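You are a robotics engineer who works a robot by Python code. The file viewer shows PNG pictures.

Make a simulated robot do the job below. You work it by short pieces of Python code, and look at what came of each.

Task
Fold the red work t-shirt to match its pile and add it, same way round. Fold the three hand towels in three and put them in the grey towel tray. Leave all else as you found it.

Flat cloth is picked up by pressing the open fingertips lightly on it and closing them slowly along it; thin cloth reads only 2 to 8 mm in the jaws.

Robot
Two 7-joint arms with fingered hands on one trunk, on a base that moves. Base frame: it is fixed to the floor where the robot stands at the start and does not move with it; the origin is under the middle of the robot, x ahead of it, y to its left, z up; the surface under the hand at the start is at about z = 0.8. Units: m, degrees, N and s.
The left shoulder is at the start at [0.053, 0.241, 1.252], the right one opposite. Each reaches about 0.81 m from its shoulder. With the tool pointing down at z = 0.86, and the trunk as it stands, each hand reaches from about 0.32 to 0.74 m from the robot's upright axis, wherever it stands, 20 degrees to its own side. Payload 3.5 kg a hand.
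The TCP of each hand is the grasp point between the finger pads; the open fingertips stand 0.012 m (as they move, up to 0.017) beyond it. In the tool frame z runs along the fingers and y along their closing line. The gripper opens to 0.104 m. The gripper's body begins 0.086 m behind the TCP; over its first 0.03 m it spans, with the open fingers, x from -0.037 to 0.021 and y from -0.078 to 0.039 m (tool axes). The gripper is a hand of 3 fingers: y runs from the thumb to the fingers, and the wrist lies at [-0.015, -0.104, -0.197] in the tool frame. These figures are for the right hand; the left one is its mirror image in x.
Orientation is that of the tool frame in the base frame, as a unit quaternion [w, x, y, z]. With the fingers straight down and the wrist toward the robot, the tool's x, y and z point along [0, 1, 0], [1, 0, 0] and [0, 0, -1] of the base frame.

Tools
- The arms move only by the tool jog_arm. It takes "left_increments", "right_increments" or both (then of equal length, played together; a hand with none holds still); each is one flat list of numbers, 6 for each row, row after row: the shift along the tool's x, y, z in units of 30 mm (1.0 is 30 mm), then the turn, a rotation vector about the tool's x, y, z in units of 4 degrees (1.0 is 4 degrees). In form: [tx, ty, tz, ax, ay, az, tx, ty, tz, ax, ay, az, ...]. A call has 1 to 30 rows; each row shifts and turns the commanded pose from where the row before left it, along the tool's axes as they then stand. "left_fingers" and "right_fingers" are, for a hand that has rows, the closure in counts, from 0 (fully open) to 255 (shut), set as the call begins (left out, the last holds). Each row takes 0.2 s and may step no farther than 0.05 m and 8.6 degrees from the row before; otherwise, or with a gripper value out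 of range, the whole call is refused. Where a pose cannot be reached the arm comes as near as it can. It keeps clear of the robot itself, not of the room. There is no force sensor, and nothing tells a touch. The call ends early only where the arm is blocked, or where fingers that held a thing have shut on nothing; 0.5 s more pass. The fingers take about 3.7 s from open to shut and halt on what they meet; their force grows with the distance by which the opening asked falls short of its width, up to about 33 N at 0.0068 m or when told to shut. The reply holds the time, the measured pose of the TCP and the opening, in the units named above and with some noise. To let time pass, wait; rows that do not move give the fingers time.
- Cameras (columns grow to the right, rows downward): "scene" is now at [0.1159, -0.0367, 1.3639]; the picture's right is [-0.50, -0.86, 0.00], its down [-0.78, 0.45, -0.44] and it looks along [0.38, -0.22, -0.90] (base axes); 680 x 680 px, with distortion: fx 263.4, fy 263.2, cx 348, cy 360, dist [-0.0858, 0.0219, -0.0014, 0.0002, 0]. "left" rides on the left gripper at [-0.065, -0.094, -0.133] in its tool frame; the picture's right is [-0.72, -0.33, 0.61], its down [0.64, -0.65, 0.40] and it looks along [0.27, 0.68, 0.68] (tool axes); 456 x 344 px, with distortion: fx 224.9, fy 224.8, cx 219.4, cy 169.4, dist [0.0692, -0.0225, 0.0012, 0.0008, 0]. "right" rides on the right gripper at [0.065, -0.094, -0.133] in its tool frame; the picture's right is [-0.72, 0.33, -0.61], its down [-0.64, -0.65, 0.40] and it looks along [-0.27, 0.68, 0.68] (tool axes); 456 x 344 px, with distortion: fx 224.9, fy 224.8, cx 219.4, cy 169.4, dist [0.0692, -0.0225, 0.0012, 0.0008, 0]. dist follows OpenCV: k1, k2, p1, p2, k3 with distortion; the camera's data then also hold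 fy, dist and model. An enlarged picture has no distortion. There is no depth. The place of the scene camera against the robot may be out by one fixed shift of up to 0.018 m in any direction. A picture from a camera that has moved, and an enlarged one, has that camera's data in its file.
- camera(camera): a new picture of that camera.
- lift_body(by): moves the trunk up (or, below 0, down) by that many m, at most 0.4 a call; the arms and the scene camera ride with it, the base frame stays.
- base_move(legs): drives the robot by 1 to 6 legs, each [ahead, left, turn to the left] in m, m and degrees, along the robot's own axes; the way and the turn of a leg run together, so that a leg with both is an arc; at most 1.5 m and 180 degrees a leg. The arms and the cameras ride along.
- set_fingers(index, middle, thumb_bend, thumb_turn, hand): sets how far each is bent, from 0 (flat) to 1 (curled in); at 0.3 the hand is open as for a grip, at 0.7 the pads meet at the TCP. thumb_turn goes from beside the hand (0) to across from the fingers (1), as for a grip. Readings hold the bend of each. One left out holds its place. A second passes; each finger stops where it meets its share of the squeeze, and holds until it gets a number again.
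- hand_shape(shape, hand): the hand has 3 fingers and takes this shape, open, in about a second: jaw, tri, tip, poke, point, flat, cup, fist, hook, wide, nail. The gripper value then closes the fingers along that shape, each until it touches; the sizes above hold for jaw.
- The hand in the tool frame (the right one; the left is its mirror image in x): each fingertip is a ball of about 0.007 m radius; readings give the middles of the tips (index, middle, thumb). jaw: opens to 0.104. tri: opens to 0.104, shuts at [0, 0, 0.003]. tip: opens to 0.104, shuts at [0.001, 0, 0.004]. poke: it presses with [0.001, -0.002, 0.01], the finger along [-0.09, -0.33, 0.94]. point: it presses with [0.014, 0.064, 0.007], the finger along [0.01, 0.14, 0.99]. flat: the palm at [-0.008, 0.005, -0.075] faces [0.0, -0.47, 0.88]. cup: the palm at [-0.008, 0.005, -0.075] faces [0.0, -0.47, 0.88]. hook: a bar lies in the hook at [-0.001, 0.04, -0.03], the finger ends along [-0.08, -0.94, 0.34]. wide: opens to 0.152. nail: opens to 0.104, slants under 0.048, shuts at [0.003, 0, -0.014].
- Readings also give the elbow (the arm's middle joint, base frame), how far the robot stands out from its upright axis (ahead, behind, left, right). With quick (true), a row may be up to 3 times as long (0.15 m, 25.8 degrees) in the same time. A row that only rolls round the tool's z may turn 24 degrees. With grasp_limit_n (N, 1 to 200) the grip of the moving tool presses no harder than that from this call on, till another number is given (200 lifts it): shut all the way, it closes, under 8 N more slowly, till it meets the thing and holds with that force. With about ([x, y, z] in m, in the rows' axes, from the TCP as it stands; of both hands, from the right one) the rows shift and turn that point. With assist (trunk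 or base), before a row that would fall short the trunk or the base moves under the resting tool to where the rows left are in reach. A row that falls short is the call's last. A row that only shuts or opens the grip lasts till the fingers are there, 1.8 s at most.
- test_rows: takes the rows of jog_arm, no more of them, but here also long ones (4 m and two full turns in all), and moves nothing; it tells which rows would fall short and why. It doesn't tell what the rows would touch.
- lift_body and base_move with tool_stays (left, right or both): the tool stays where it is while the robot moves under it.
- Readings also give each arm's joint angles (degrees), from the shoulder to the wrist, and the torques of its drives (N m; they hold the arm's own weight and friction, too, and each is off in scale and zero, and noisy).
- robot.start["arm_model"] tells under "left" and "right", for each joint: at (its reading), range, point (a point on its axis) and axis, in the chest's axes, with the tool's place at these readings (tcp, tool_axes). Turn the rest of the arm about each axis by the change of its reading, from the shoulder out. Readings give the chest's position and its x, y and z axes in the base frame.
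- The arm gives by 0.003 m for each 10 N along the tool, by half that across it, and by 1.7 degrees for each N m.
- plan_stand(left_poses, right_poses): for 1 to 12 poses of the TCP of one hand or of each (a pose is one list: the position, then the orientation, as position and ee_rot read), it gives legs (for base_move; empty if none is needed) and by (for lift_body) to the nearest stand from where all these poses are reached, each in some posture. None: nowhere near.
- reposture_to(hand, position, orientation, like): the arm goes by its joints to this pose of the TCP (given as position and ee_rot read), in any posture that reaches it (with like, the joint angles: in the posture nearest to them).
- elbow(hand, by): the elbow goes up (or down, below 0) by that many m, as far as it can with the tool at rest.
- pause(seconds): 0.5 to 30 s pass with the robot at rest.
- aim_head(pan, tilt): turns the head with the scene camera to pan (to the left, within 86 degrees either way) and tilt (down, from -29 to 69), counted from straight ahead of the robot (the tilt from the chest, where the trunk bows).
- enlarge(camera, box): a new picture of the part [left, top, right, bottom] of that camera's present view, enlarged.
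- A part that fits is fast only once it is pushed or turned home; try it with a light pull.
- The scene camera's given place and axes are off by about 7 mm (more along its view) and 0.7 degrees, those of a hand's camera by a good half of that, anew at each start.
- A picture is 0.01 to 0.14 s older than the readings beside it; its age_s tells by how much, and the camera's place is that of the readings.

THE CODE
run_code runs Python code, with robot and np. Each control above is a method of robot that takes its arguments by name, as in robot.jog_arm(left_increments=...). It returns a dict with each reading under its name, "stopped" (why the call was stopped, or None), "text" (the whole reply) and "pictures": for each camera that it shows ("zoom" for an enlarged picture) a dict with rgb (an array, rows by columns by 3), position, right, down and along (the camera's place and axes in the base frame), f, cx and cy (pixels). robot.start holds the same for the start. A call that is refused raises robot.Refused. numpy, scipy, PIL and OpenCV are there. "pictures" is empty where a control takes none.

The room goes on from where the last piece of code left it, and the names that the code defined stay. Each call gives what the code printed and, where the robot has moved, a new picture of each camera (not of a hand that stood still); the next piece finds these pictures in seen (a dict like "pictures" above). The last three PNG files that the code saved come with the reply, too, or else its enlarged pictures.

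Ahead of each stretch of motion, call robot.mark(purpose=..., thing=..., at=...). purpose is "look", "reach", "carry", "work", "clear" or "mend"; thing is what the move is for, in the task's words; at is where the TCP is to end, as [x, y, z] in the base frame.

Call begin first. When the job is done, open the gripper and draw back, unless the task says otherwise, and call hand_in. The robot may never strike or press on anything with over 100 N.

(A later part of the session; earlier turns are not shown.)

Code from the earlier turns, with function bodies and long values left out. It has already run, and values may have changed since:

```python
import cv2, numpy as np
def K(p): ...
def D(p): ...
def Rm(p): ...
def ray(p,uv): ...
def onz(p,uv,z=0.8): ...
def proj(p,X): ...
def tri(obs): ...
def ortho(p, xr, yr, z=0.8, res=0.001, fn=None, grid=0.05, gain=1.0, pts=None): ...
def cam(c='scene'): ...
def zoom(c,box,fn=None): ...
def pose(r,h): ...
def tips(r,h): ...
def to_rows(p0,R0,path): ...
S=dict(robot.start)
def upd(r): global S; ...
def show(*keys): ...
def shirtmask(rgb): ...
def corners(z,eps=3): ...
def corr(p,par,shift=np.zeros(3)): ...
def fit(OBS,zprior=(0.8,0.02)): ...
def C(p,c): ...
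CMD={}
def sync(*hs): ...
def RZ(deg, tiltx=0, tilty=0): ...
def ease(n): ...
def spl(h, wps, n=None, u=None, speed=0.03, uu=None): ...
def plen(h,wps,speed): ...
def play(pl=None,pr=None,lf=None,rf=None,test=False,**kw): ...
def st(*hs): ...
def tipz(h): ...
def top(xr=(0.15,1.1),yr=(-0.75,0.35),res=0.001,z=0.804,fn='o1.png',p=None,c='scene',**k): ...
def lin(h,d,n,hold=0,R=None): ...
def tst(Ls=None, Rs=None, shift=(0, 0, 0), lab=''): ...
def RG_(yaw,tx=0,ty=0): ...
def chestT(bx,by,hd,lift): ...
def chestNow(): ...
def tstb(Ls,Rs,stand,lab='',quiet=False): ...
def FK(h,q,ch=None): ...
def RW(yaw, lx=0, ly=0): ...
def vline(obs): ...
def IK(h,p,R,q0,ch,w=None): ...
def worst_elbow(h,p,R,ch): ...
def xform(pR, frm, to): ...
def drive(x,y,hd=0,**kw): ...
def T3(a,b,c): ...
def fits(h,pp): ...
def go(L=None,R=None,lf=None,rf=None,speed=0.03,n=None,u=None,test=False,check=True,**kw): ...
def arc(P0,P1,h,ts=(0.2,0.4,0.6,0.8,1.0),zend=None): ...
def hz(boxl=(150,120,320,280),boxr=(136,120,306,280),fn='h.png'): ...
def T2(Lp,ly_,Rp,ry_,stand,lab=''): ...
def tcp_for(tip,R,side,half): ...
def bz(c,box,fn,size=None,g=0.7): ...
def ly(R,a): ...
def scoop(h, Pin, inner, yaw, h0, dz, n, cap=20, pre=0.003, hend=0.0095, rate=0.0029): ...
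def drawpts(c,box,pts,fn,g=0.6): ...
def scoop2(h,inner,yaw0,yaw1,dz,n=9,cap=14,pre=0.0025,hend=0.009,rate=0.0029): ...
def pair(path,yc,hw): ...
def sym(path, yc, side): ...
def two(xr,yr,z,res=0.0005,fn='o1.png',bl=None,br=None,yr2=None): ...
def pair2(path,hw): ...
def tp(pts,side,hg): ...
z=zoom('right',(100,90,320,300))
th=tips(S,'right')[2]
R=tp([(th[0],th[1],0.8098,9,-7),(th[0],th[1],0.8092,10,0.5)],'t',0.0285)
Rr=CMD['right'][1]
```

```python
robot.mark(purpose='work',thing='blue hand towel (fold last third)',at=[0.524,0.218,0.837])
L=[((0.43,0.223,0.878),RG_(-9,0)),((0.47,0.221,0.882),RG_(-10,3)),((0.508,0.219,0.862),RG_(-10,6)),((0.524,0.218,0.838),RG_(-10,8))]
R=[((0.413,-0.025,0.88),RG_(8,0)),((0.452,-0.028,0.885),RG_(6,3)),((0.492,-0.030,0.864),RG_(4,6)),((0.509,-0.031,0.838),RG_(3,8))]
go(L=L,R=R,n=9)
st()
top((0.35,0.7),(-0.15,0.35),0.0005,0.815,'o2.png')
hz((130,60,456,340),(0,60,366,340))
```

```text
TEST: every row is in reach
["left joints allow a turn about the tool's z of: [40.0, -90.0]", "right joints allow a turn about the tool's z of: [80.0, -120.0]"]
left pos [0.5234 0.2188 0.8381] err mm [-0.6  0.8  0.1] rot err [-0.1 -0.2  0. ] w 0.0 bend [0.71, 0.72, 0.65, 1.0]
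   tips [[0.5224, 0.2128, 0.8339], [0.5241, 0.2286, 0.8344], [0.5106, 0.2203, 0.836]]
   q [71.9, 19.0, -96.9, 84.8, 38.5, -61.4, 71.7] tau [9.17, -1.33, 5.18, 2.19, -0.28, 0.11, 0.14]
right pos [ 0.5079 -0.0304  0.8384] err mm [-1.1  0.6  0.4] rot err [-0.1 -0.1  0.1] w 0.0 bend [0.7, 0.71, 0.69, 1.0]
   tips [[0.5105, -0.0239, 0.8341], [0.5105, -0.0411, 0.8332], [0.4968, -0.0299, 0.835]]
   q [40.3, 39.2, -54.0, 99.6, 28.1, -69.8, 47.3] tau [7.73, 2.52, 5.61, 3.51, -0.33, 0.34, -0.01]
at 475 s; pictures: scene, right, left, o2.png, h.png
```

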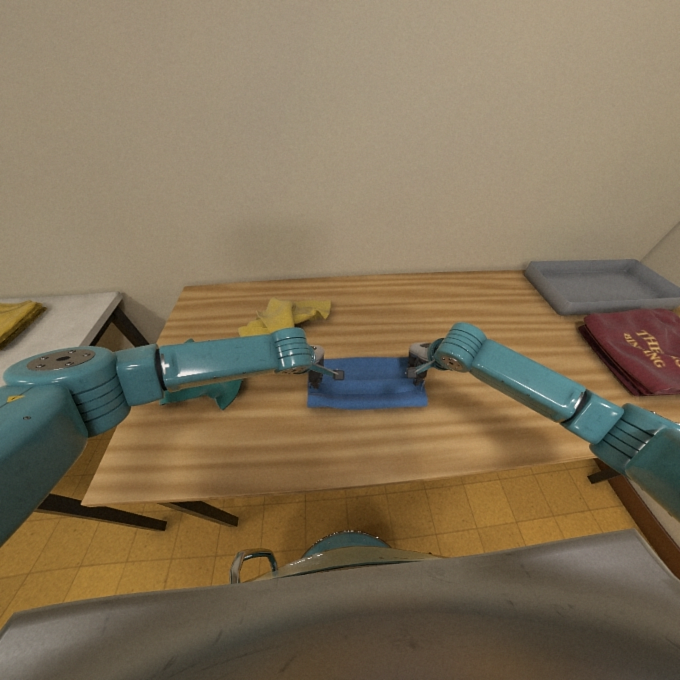

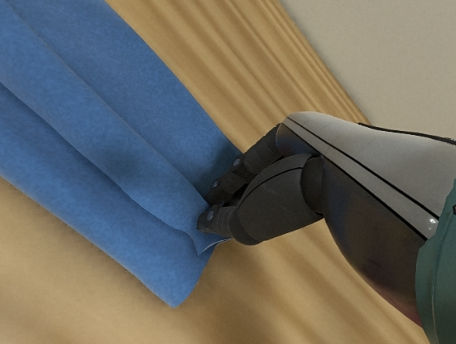

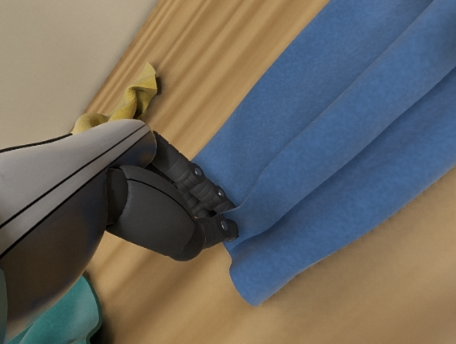

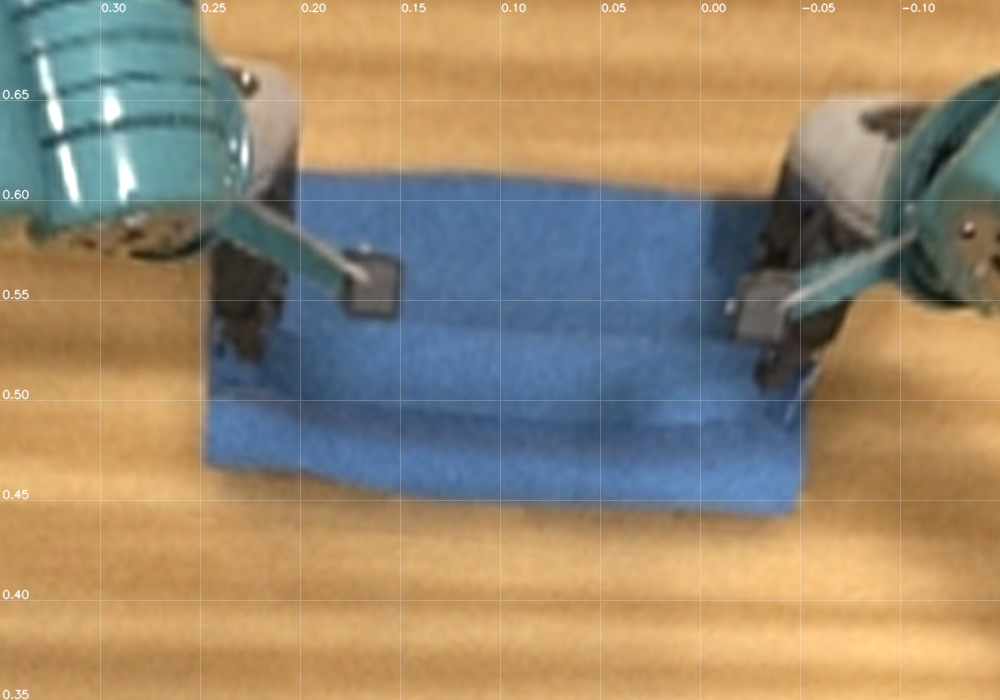

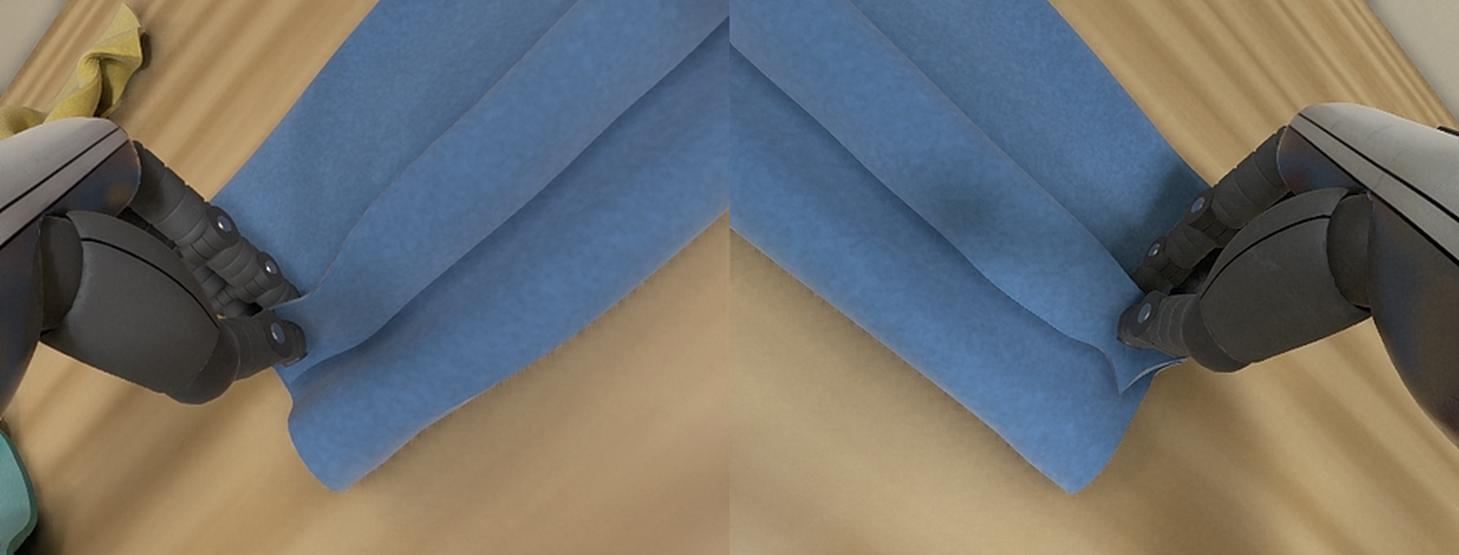

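```python
robot.mark(purpose='clear',thing='blue hand towel (last third)',at=[0.47,0.215,0.86])
L=[((0.527,0.218,0.843),RG_(-12,4)),((0.524,0.219,0.866),RG_(-22,4))]+tp([(0.478,0.18,0.848,-62,10)],'f',0.029)
R=[((0.512,-0.031,0.843),RG_(6,4)),((0.509,-0.03,0.866),RG_(18,4))]+tp([(0.466,0.01,0.848,56,10)],'f',0.029)
go(L=L,R=R,lf=150,rf=150,n=14,u=[0,0.35,0.55,1])
st()
z=zoom('scene',(295,330,440,430)); top((0.42,0.65),(-0.08,0.28),0.0004,0.825,'o1.png',z,'scene')
hz((130,60,456,340),(0,60,366,340))
```

```text
TEST: every row is in reach
["left joints allow a turn about the tool's z of: [80.0, -160.0]", "right joints allow a turn about the tool's z of: [100.0, -160.0]"]
left pos [0.4639 0.2061 0.8563] err mm [-0.9  1.2  0.6] rot err [-0.2  0.2 -0.2] w 0.0443 bend [0.53, 0.54, 0.53, 1.0]
   tips [[0.4724, 0.1785, 0.8487], [0.4866, 0.1868, 0.8485], [0.45, 0.2322, 0.8584]]
   q [82.2, 23.8, -107.8, 91.9, 68.0, -39.9, 15.8] tau [9.49, -1.47, 5.62, 1.16, 0.21, 0.33, 0.14]
right pos [ 0.4487 -0.0125  0.8564] err mm [-1.6  0.8  0.7] rot err [ 0.1 -0.2  0.3] w 0.0427 bend [0.53, 0.53, 0.53, 1.0]
   tips [[0.46, 0.0145, 0.8484], [0.4729, 0.0046, 0.8486], [0.4321, -0.0371, 0.8581]]
   q [47.7, 48.9, -63.0, 104.2, 62.3, -58.0, -7.8] tau [7.48, 2.61, 6.09, 3.11, 0.07, 0.33, 0.07]
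at 478 s; pictures: scene, right, left, o1.png, h.png
```

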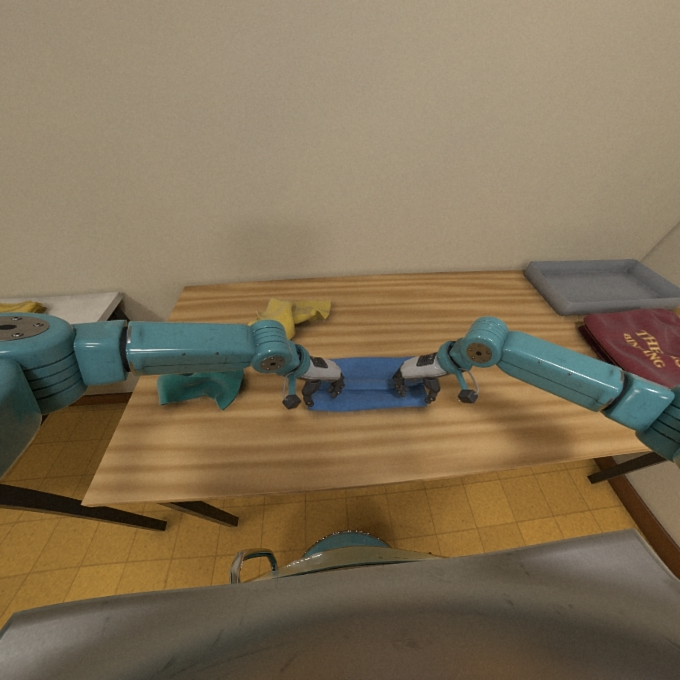

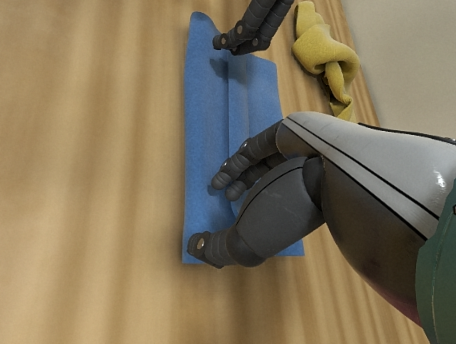

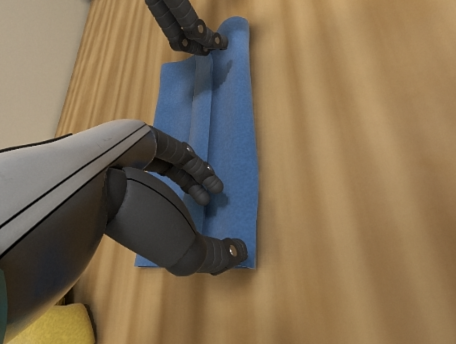

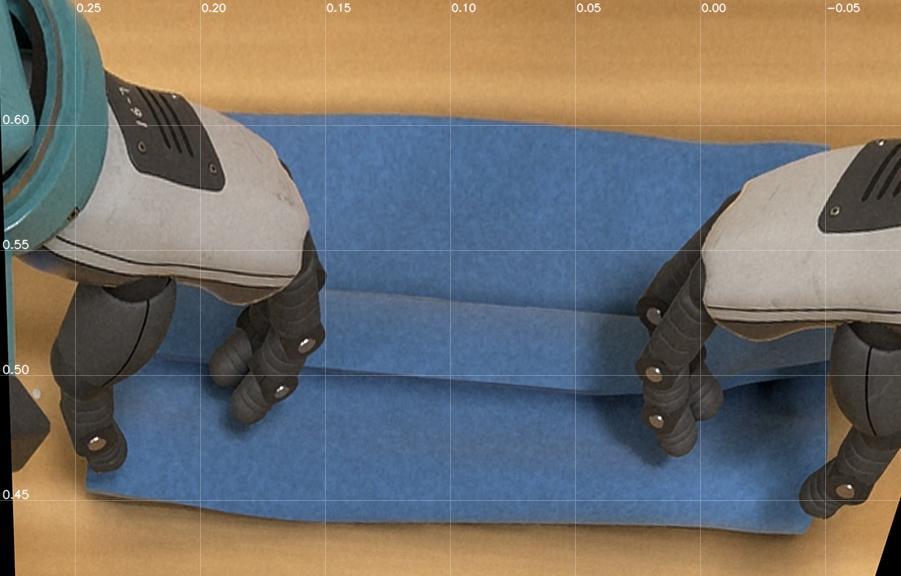

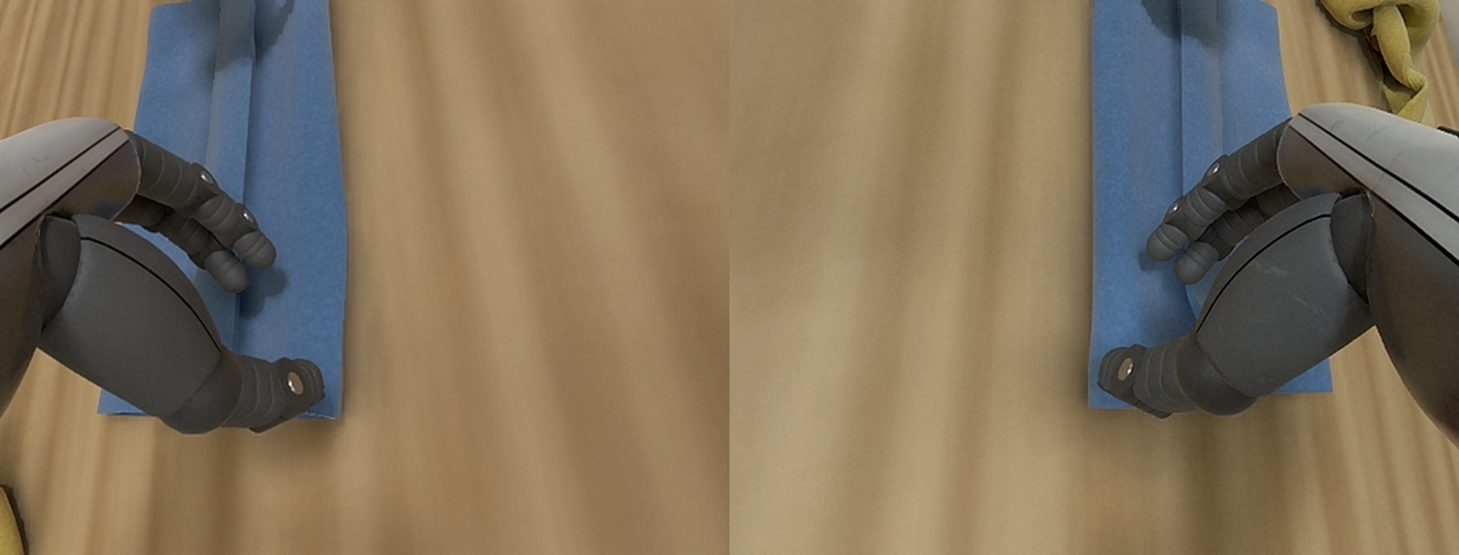

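```python
robot.mark(purpose='work',thing='blue hand towel (smooth the edge)',at=[0.55,0.2,0.84])
L=tp([(0.480,0.18,0.827,-62,10),(0.497,0.18,0.8255,-62,10),(0.515,0.179,0.829,-62,10),(0.535,0.178,0.832,-62,10),(0.558,0.177,0.833,-62,10)],'f',0.029)
R=tp([(0.468,0.01,0.827,56,10),(0.486,0.01,0.8255,56,10),(0.504,0.009,0.829,56,10),(0.524,0.008,0.832,56,10),(0.547,0.007,0.833,56,10)],'f',0.029)
go(L=L,R=R,n=12,u=[0,0.22,0.4,0.58,0.78,1])
st()
z=zoom('scene',(295,330,440,430)); top((0.42,0.65),(-0.08,0.28),0.0004,0.82,'o1.png',z,'scene')
hz((130,60,456,340),(0,60,366,340))
```

```text
TEST: every row is in reach
["left joints allow a turn about the tool's z of: [30.0, 0.0]", "right joints allow a turn about the tool's z of: [160.0, -60.0]"]
left pos [0.5434 0.2023 0.841 ] err mm [-1.4  0.4  0.3] rot err [-0.1  0.1 -0.3] w 0.0443 bend [0.53, 0.54, 0.53, 1.0]
   tips [[0.5519, 0.1747, 0.8334], [0.5661, 0.183, 0.8332], [0.5294, 0.2284, 0.8431]]
   q [78.6, 14.2, -103.1, 64.4, 88.1, -39.6, -11.9] tau [10.78, -1.02, 4.78, 1.04, 0.22, 0.46, 0.13]
right pos [ 0.53   -0.0159  0.8418] err mm [-1.3  0.4  1.1] rot err [-0.  -0.2 -0.1] w 0.0427 bend [0.53, 0.54, 0.53, 1.0]
   tips [[0.5411, 0.0112, 0.8339], [0.5541, 0.0014, 0.8341], [0.5135, -0.0406, 0.8435]]
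   q [54.1, 37.4, -62.2, 79.7, 69.9, -57.9, -23.9] tau [9.21, 1.89, 5.61, 2.82, 0.16, 0.41, -0.07]
at 481 s; pictures: scene, right, left, o1.png, h.png
```

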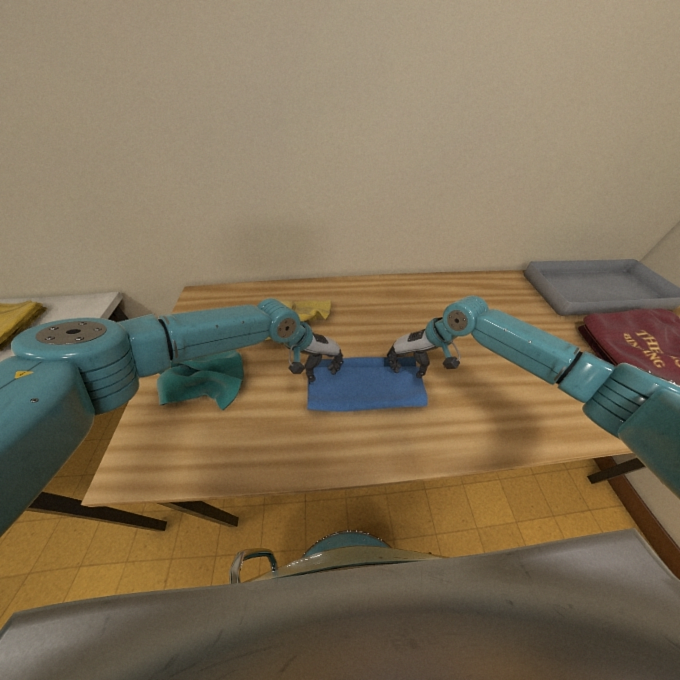

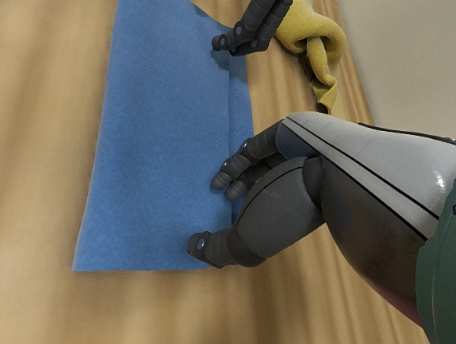

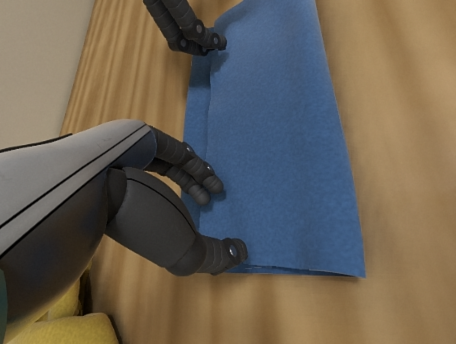

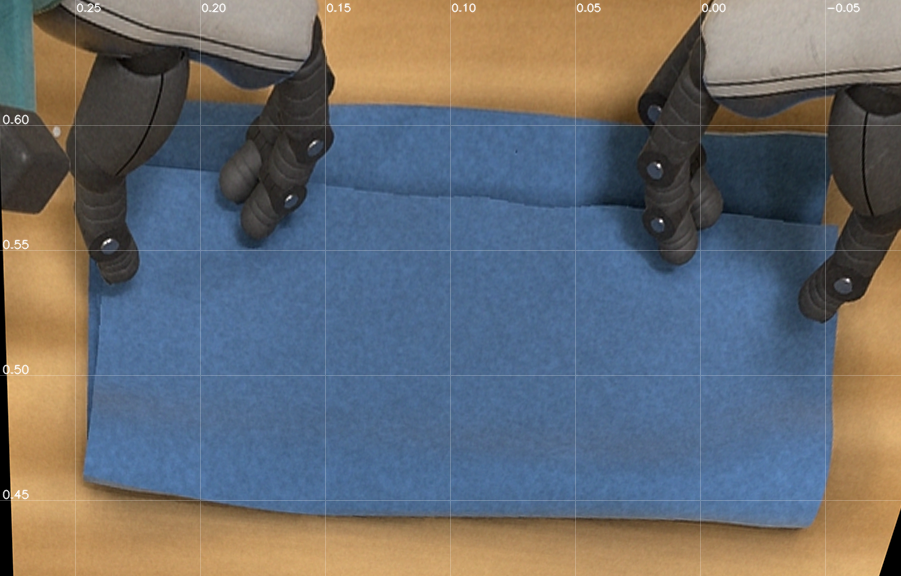

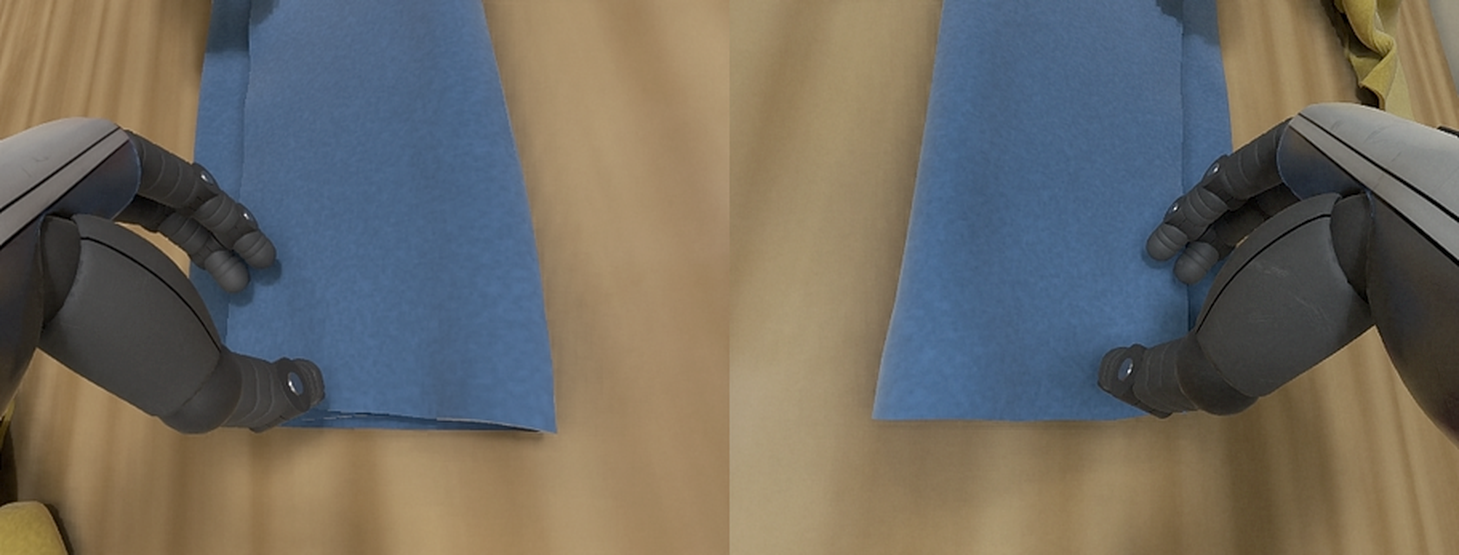

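```python
for stand in [(0.04,-0.78,0,-0.15),(0.04,-0.78,0,-0.18)]:
  for xf in (0.90,0.92,0.94):
    pth=[(0.82,1.04,-35),(xf,1.0,-52),(xf,0.955,-56),(xf-0.05,0.90,-38),(xf-0.105,0.855,-12)]
    Ls=[((x,-0.70,z),RW(-12,0,ln)) for x,z,ln in pth]; Rs=[((x,-0.92,z),RW(12,0,ln)) for x,z,ln in pth]
    tstb(Ls,Rs,stand,f'{stand} {xf}'); print('     ',[float(np.round(worst_elbow('right',p,R_,chestT(*stand))[0],2)) for p,R_ in Rs])
```

```text
(0.04, -0.78, 0, -0.15) 0.9 every row is in reach
      [-1.14, -1.08, -1.07, -1.11, -1.11]
(0.04, -0.78, 0, -0.15) 0.92 left hand would fall short: row 3 (row 3: the arm is stretched; short by 0.02 m and 2.0 degrees; another posture of the arm reaches the last pose)
      [-1.14, -1.04, -1.02, -1.09, -1.09]
(0.04, -0.78, 0, -0.15) 0.94 left hand would fall short: row 2, 3, 4 (row 2: the arm is stretched; short by 0.019 m and 3.0 degrees; another posture of the arm reaches the last pose) | right hand would fall short: row 2, 3 (row 2: the arm is stretched; short by 0.008 m and 1.0 degrees; another posture of the arm reaches the last pose)
      [-1.14, -0.99, -0.99, -1.06, -1.06]
(0.04, -0.78, 0, -0.18) 0.9 every row is in reach
      [-1.15, -1.1, -1.09, -1.13, -1.12]
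(0.04, -0.78, 0, -0.18) 0.92 every row is in reach
      [-1.15, -1.07, -1.06, -1.11, -1.11]
(0.04, -0.78, 0, -0.18) 0.94 left hand would fall short: row 2, 3 (row 2: the arm is stretched; short by 0.007 m and 1.0 degrees; another posture of the arm reaches the last pose)
      [-1.15, -1.01, -0.99, -1.08, -1.08]
at 481 s; pictures: scene
```

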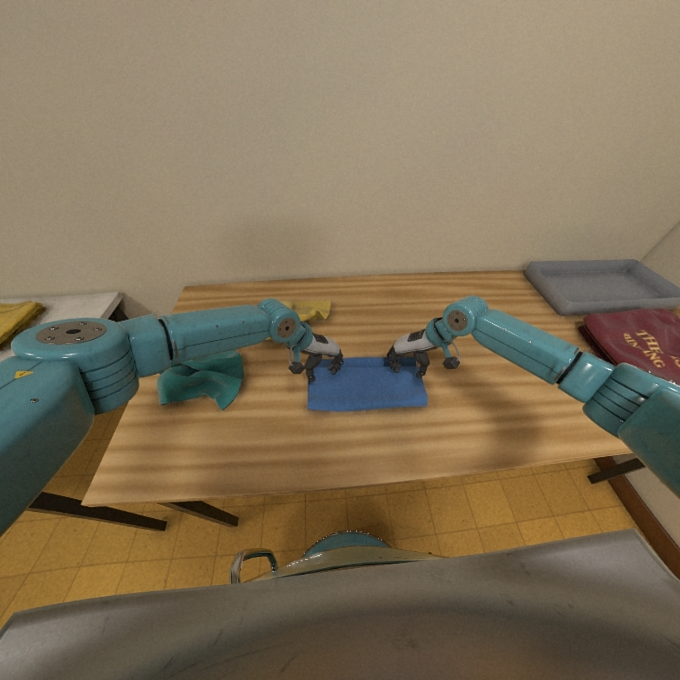

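```python
robot.mark(purpose='reach',thing='blue hand towel (folded)',at=[0.472,0.207,0.814])
Rl=RG_(-13,-11); Rr=RG_(8,-11)
L=[((0.52,0.205,0.862),RG_(-45,4)),((0.474,0.207,0.845),Rl),((0.472,0.207,0.8145),Rl)]
R=[((0.505,-0.014,0.862),RG_(38,4)),((0.46,-0.013,0.845),Rr),((0.458,-0.013,0.8145),Rr)]
go(L=L,R=R,lf=135,rf=135,n=12,u=[0,0.3,0.78,1])
st(); hz((130,100,330,300),(126,100,326,300),'h0.png')
```

```text
TEST: every row is in reach
["left joints allow a turn about the tool's z of: [350.0, -140.0]", "right joints allow a turn about the tool's z of: [120.0, -60.0]"]
left pos [0.4705 0.2075 0.8192] err mm [-1.5  0.5  4.7] rot err [0.1 0.1 0.2] w 0.049 bend [0.51, 0.51, 0.51, 1.0]
   tips [[0.4998, 0.195, 0.8225], [0.5039, 0.2114, 0.8231], [0.4407, 0.2153, 0.8088]]
   q [57.9, 24.5, -98.1, 101.2, -0.8, -66.5, 88.9] tau [5.4, -1.05, 2.45, 1.37, 0.38, 0.2, 0.05]
right pos [ 0.4562 -0.0119  0.8192] err mm [-1.8  1.1  4.7] rot err [-0.3 -0.   0.2] w 0.0473 bend [0.51, 0.51, 0.51, 1.0]
   tips [[0.4866, -0.002, 0.8227], [0.4885, -0.0186, 0.822], [0.4263, -0.0172, 0.8087]]
   q [18.7, 43.6, -51.3, 113.5, -4.3, -54.4, 60.0] tau [2.73, 3.88, 1.92, 2.33, 0.09, 0.17, -0.08]
at 484 s; pictures: scene, right, left, h0.png
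```

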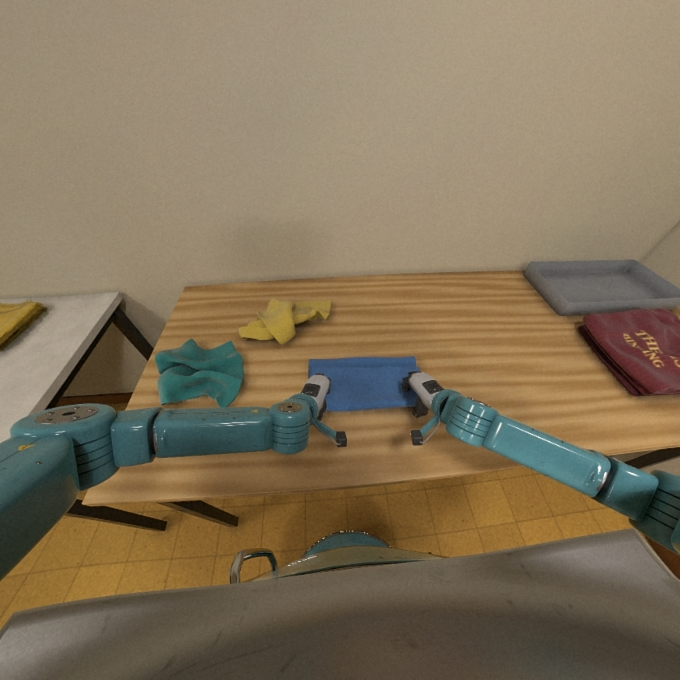

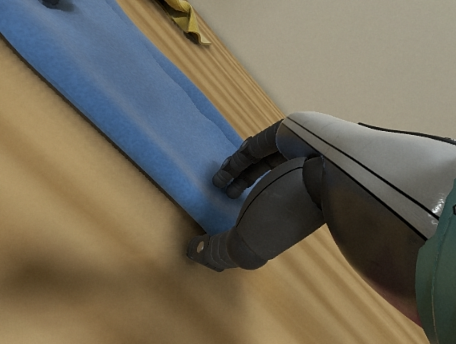

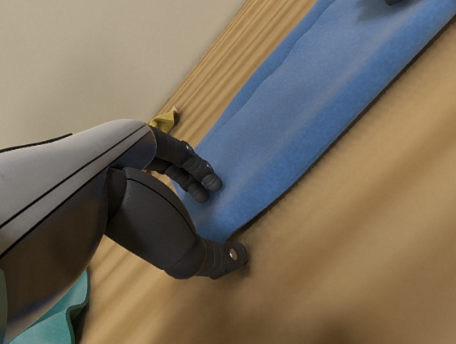

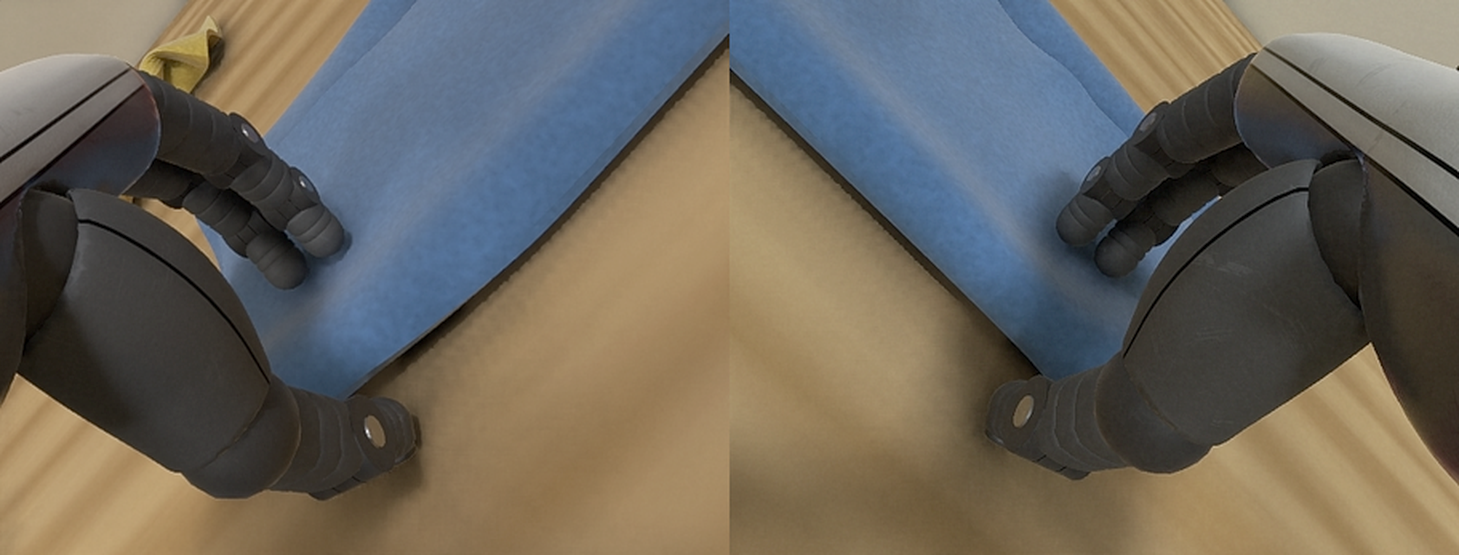

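```python
robot.mark(purpose='work',thing='blue hand towel (grip the fold)',at=[0.49,0.205,0.82])
play(scoop2('left','f',-13,-13,0.013,n=11,cap=24,pre=0.0035,hend=0.011),scoop2('right','f',8,8,0.013,n=11,cap=24,pre=0.0035,hend=0.011),lf=255,rf=255); st()
hz((130,100,400,340),(56,100,326,340),'h0.png')
pl0=np.array(CMD['left'][0]); pr0=np.array(CMD['right'][0])
robot.mark(purpose='carry',thing='blue hand towel',at=[0.92,-0.70,1.0])
go(L=[(pl0+[0.015,0.0,0.06],RG_(-12,-22))],R=[(pr0+[0.022,-0.002,0.06],RG_(10,-22))],n=5)
st(); hz((130,60,456,340),(0,60,366,340))
```

```text
["left joints allow a turn about the tool's z of: [330.0, -130.0]", "right joints allow a turn about the tool's z of: [90.0, -310.0]"]
left pos [0.4892 0.2054 0.8195] err mm [-1.5 -0.4  1.8] rot err [ 0.2 -0.1  0.3] w 0.0 bend [0.69, 0.71, 0.66, 1.0]
   tips [[0.4934, 0.1975, 0.8164], [0.4973, 0.2143, 0.8177], [0.4761, 0.207, 0.8103]]
   q [53.7, 24.5, -99.7, 98.2, -20.8, -65.2, 98.2] tau [6.35, -0.35, 3.44, 1.74, -0.06, -0.22, 0.06]
right pos [ 0.4755 -0.0104  0.8215] err mm [-0.7  1.5  4.2] rot err [-0.3  0.1 -0.2] w 0.0 bend [0.7, 0.71, 0.64, 1.0]
   tips [[0.4794, -0.0031, 0.8192], [0.4822, -0.0183, 0.8204], [0.4642, -0.0108, 0.8132]]
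   q [11.0, 40.6, -46.4, 109.8, -25.5, -42.8, 69.4] tau [1.12, 3.82, 1.96, 2.74, 0.13, -0.28, -0.09]
TEST: every row is in reach
["left joints allow a turn about the tool's z of: [350.0, -100.0]", "right joints allow a turn about the tool's z of: [120.0, -60.0]"]
left pos [0.5051 0.2067 0.8775] err mm [-0.6  0.9 -0.2] rot err [ 0.  -0.   0.1] w 0.0 bend [0.69, 0.71, 0.66, 1.0]
   tips [[0.509, 0.1984, 0.8746], [0.5129, 0.2162, 0.8768], [0.4938, 0.2083, 0.8703]]
   q [60.2, 26.3, -96.4, 105.8, -9.3, -69.7, 91.4] tau [8.15, -0.75, 4.92, 2.65, -0.59, -0.05, 0.14]
right pos [ 0.4971 -0.0133  0.878 ] err mm [-1.1  0.6  0.7] rot err [-0.2 -0.1  0.1] w 0.0 bend [0.7, 0.71, 0.66, 1.0]
   tips [[0.5, -0.0057, 0.8757], [0.5008, -0.0242, 0.875], [0.4857, -0.0133, 0.8697]]
   q [19.8, 45.3, -47.3, 116.5, -9.0, -49.4, 60.7] tau [4.96, 3.76, 5.17, 4.17, -0.39, 0.29, 0.0]
at 489 s; pictures: scene, right, left, h0.png, h.png
```

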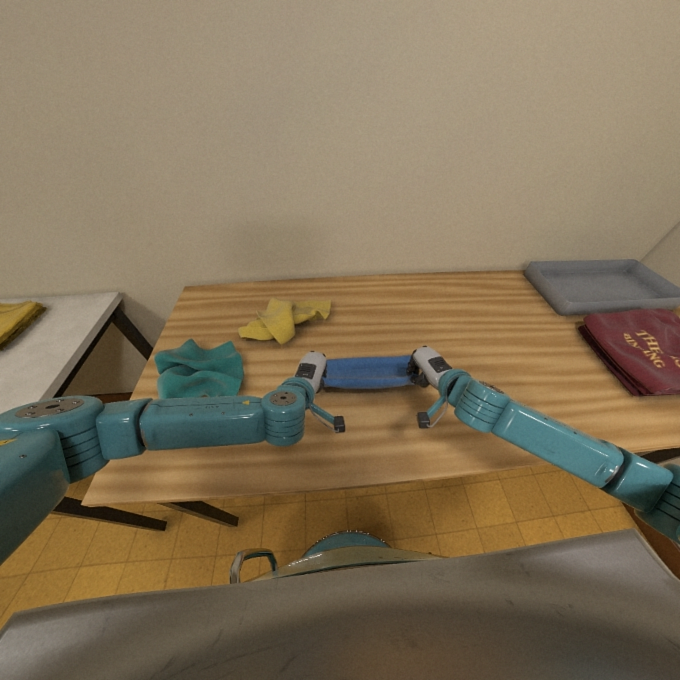

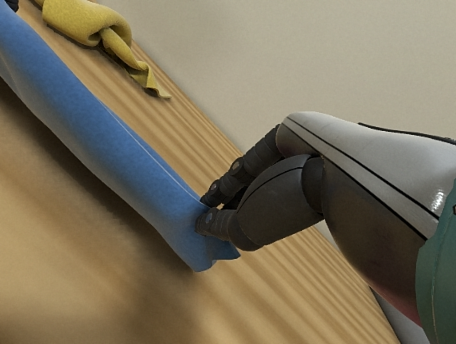

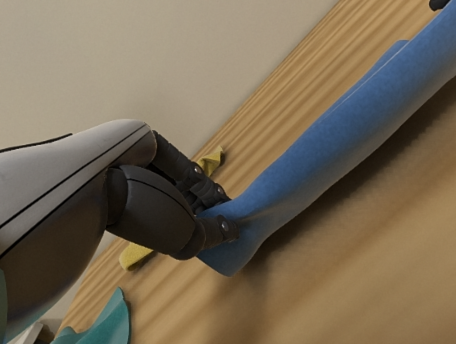

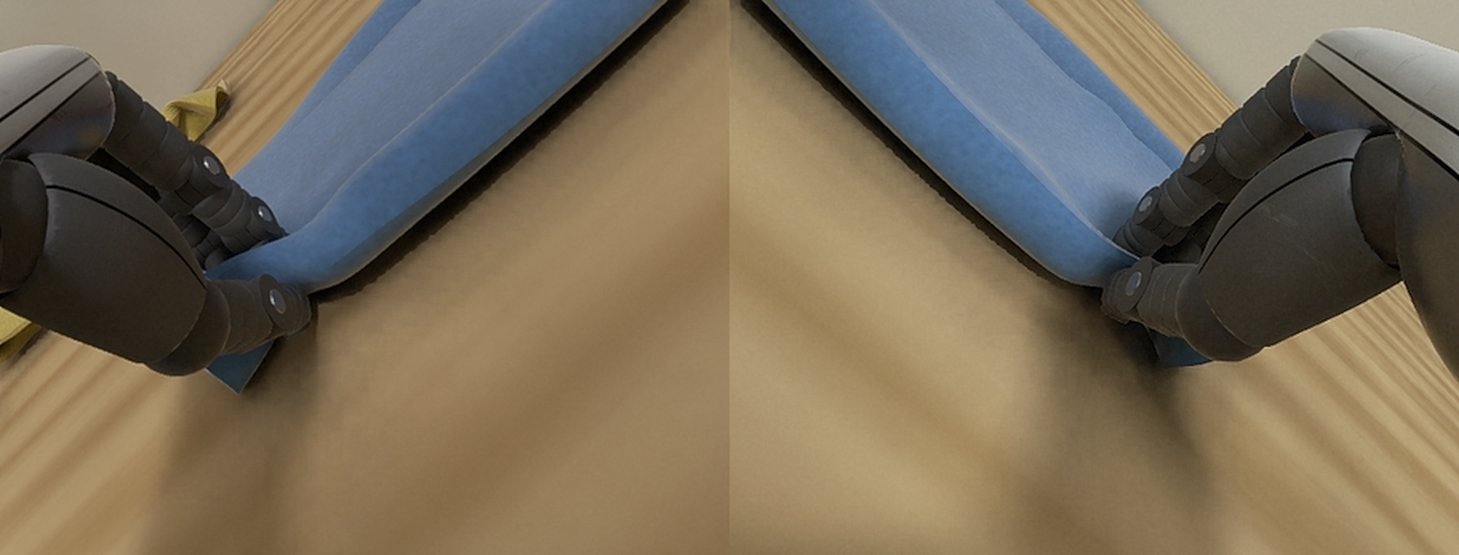

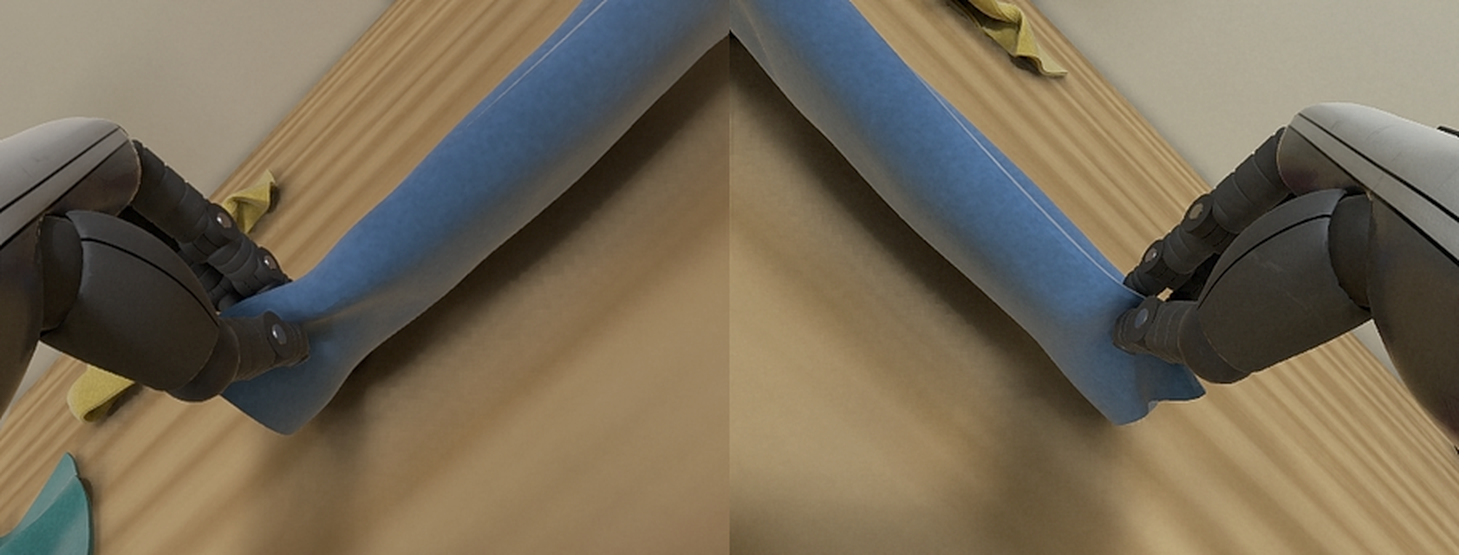

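```python
L,R=pair2([(0.54,0.096,0.935,12,-27),(0.60,0.096,1.0,12,-35),(0.64,0.10,1.04,12,-40)],0.11)
go(L=L,R=R,speed=0.025)
st()
z=bz('scene',(280,230,450,380),'s.png',g=0.85)
hz((130,60,456,340),(0,60,366,340))
```

```text
TEST: every row is in reach
["left joints allow a turn about the tool's z of: [80.0, -140.0]", "right joints allow a turn about the tool's z of: [200.0, -50.0]"]
left pos [0.6394 0.2103 1.0401] err mm [-0.6  0.3  0.1] rot err [ 0.2 -0.3  0.1] w 0.0 bend [0.67, 0.71, 0.66, 1.0]
   tips [[0.6454, 0.2033, 1.0387], [0.648, 0.2195, 1.0422], [0.6316, 0.2119, 1.0291]]
   q [76.5, 22.8, -90.2, 96.5, -7.2, -66.1, 82.8] tau [9.38, -0.81, 5.73, 1.58, -0.81, -0.2, 0.17]
right pos [ 0.6391 -0.0091  1.0407] err mm [-0.9  0.9  0.7] rot err [0.  0.  0.1] w 0.0 bend [0.7, 0.72, 0.66, 1.0]
   tips [[0.6426, -0.0016, 1.0388], [0.6422, -0.02, 1.0383], [0.6311, -0.0101, 1.0294]]
   q [43.8, 38.0, -45.9, 106.4, -4.2, -48.4, 49.4] tau [8.37, 2.5, 6.15, 3.79, -0.56, 0.43, 0.04]
at 492 s; pictures: scene, right, left, s.png, h.png
```

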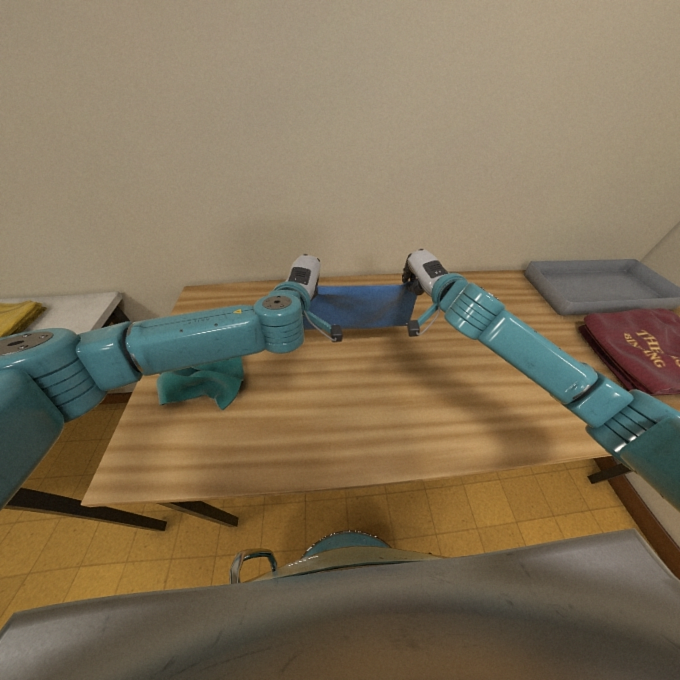

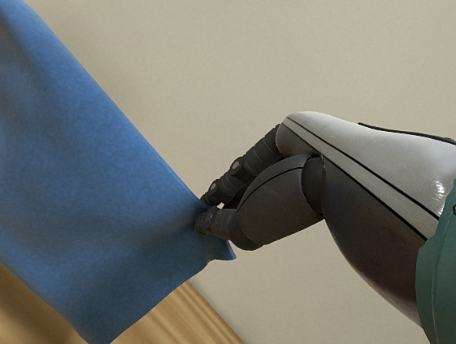

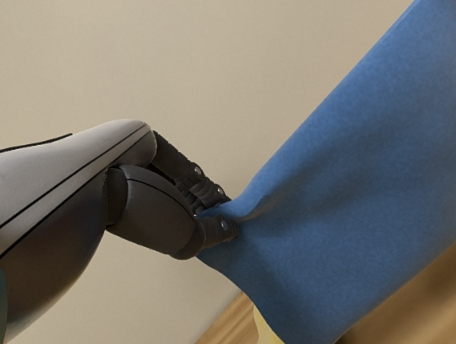

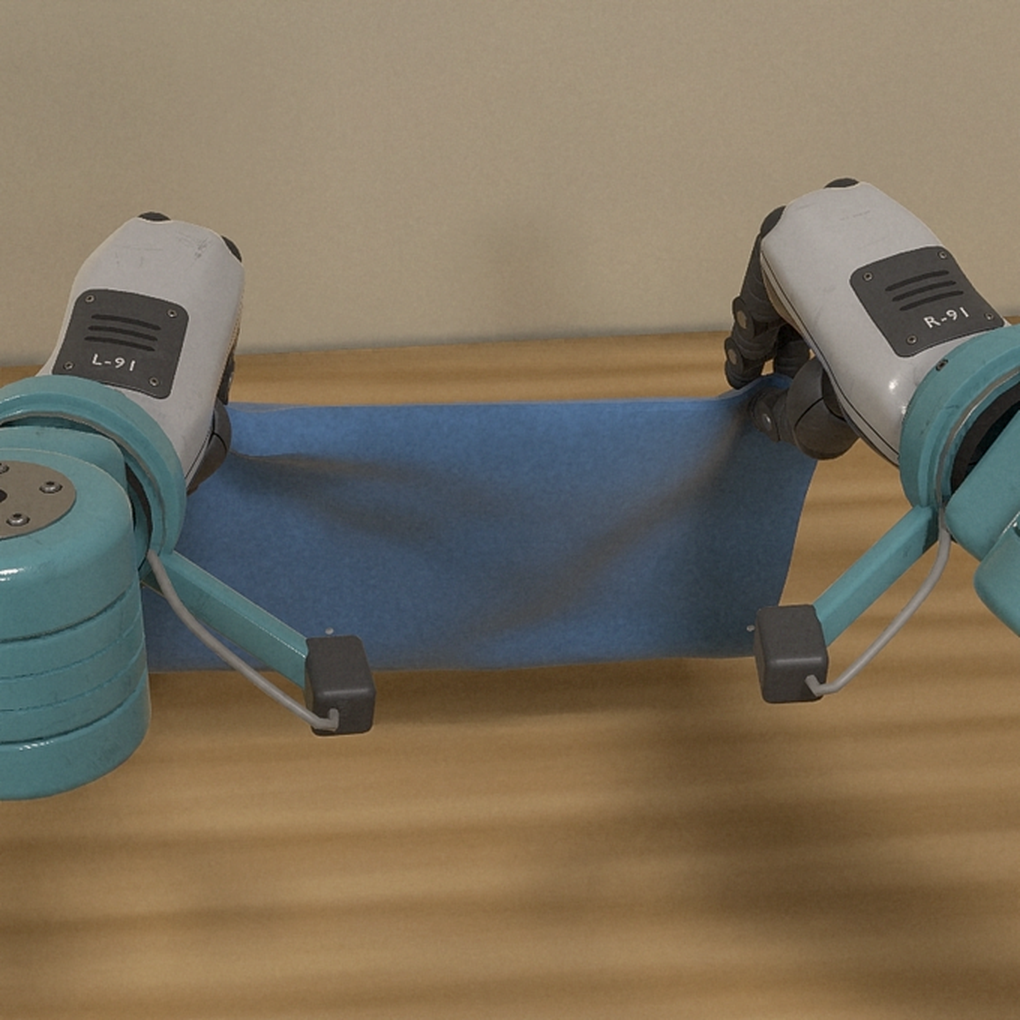

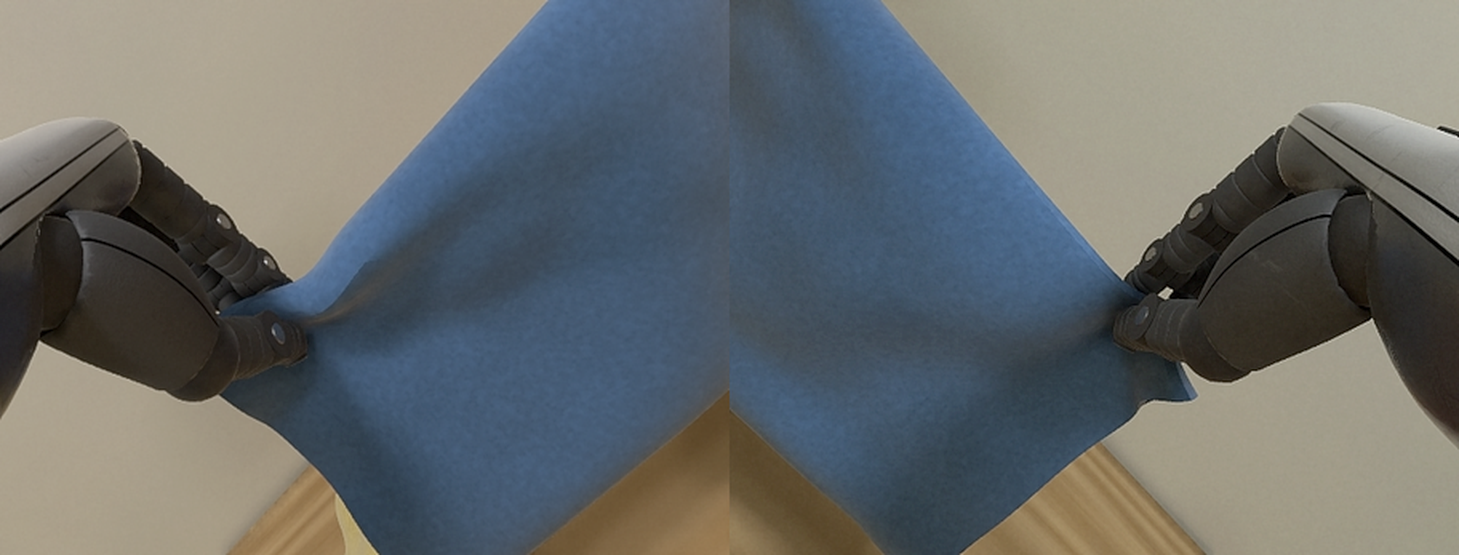

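```python
r=upd(robot.lift_body(by=-0.175,tool_stays='both')); sync(); print(r.get('stopped'),S['left_elbow'],S['right_elbow'],S['stands out'],S['chest position'])
by=S['robot x, y, heading'][1]
L,R=pair2([(0.75,by-0.05,1.06,12,-45),(0.86,by-0.025,1.06,12,-50)],0.11)
go(L=L,R=R,speed=0.035)
print(S['left_elbow'],S['right_elbow'],S['stands out'])
st()
```

```text
None [0.402, 0.52, 1.061] [0.33, -0.251, 0.963] [0.65, 0.24, 0.41, 0.5] [0.0989, 0.176, 1.0799]
TEST: every row is in reach
["left joints allow a turn about the tool's z of: [20.0, -60.0]", "right joints allow a turn about the tool's z of: [70.0, -20.0]"]
[0.418, 0.459, 1.063] [0.41, -0.116, 1.008] [0.87, 0.24, 0.36, 0.37]
left pos [0.8595 0.2626 1.0607] err mm [-0.5  0.3  0.7] rot err [ 0.   0.2 -0.3] w 0.0 bend [0.67, 0.7, 0.66, 1.0]
   tips [[0.8658, 0.2557, 1.0604], [0.8675, 0.2719, 1.0643], [0.854, 0.2649, 1.0486]]
   q [101.3, 13.2, -75.0, 55.9, 6.9, -36.1, 60.8] tau [11.95, 0.44, 4.8, 1.28, -0.5, 0.01, 0.14]
right pos [0.8595 0.0424 1.0605] err mm [-0.5  0.1  0.5] rot err [-0.2 -0.  -0.4] w 0.0 bend [0.69, 0.72, 0.67, 1.0]
   tips [[0.8648, 0.0502, 1.0586], [0.8641, 0.0323, 1.0603], [0.8548, 0.0418, 1.0492]]
   q [88.1, 13.9, -45.8, 60.6, 7.2, -35.2, 31.9] tau [13.71, 1.33, 5.32, 3.6, -0.44, 0.49, 0.03]
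at 499 s; pictures: scene, right, left
```

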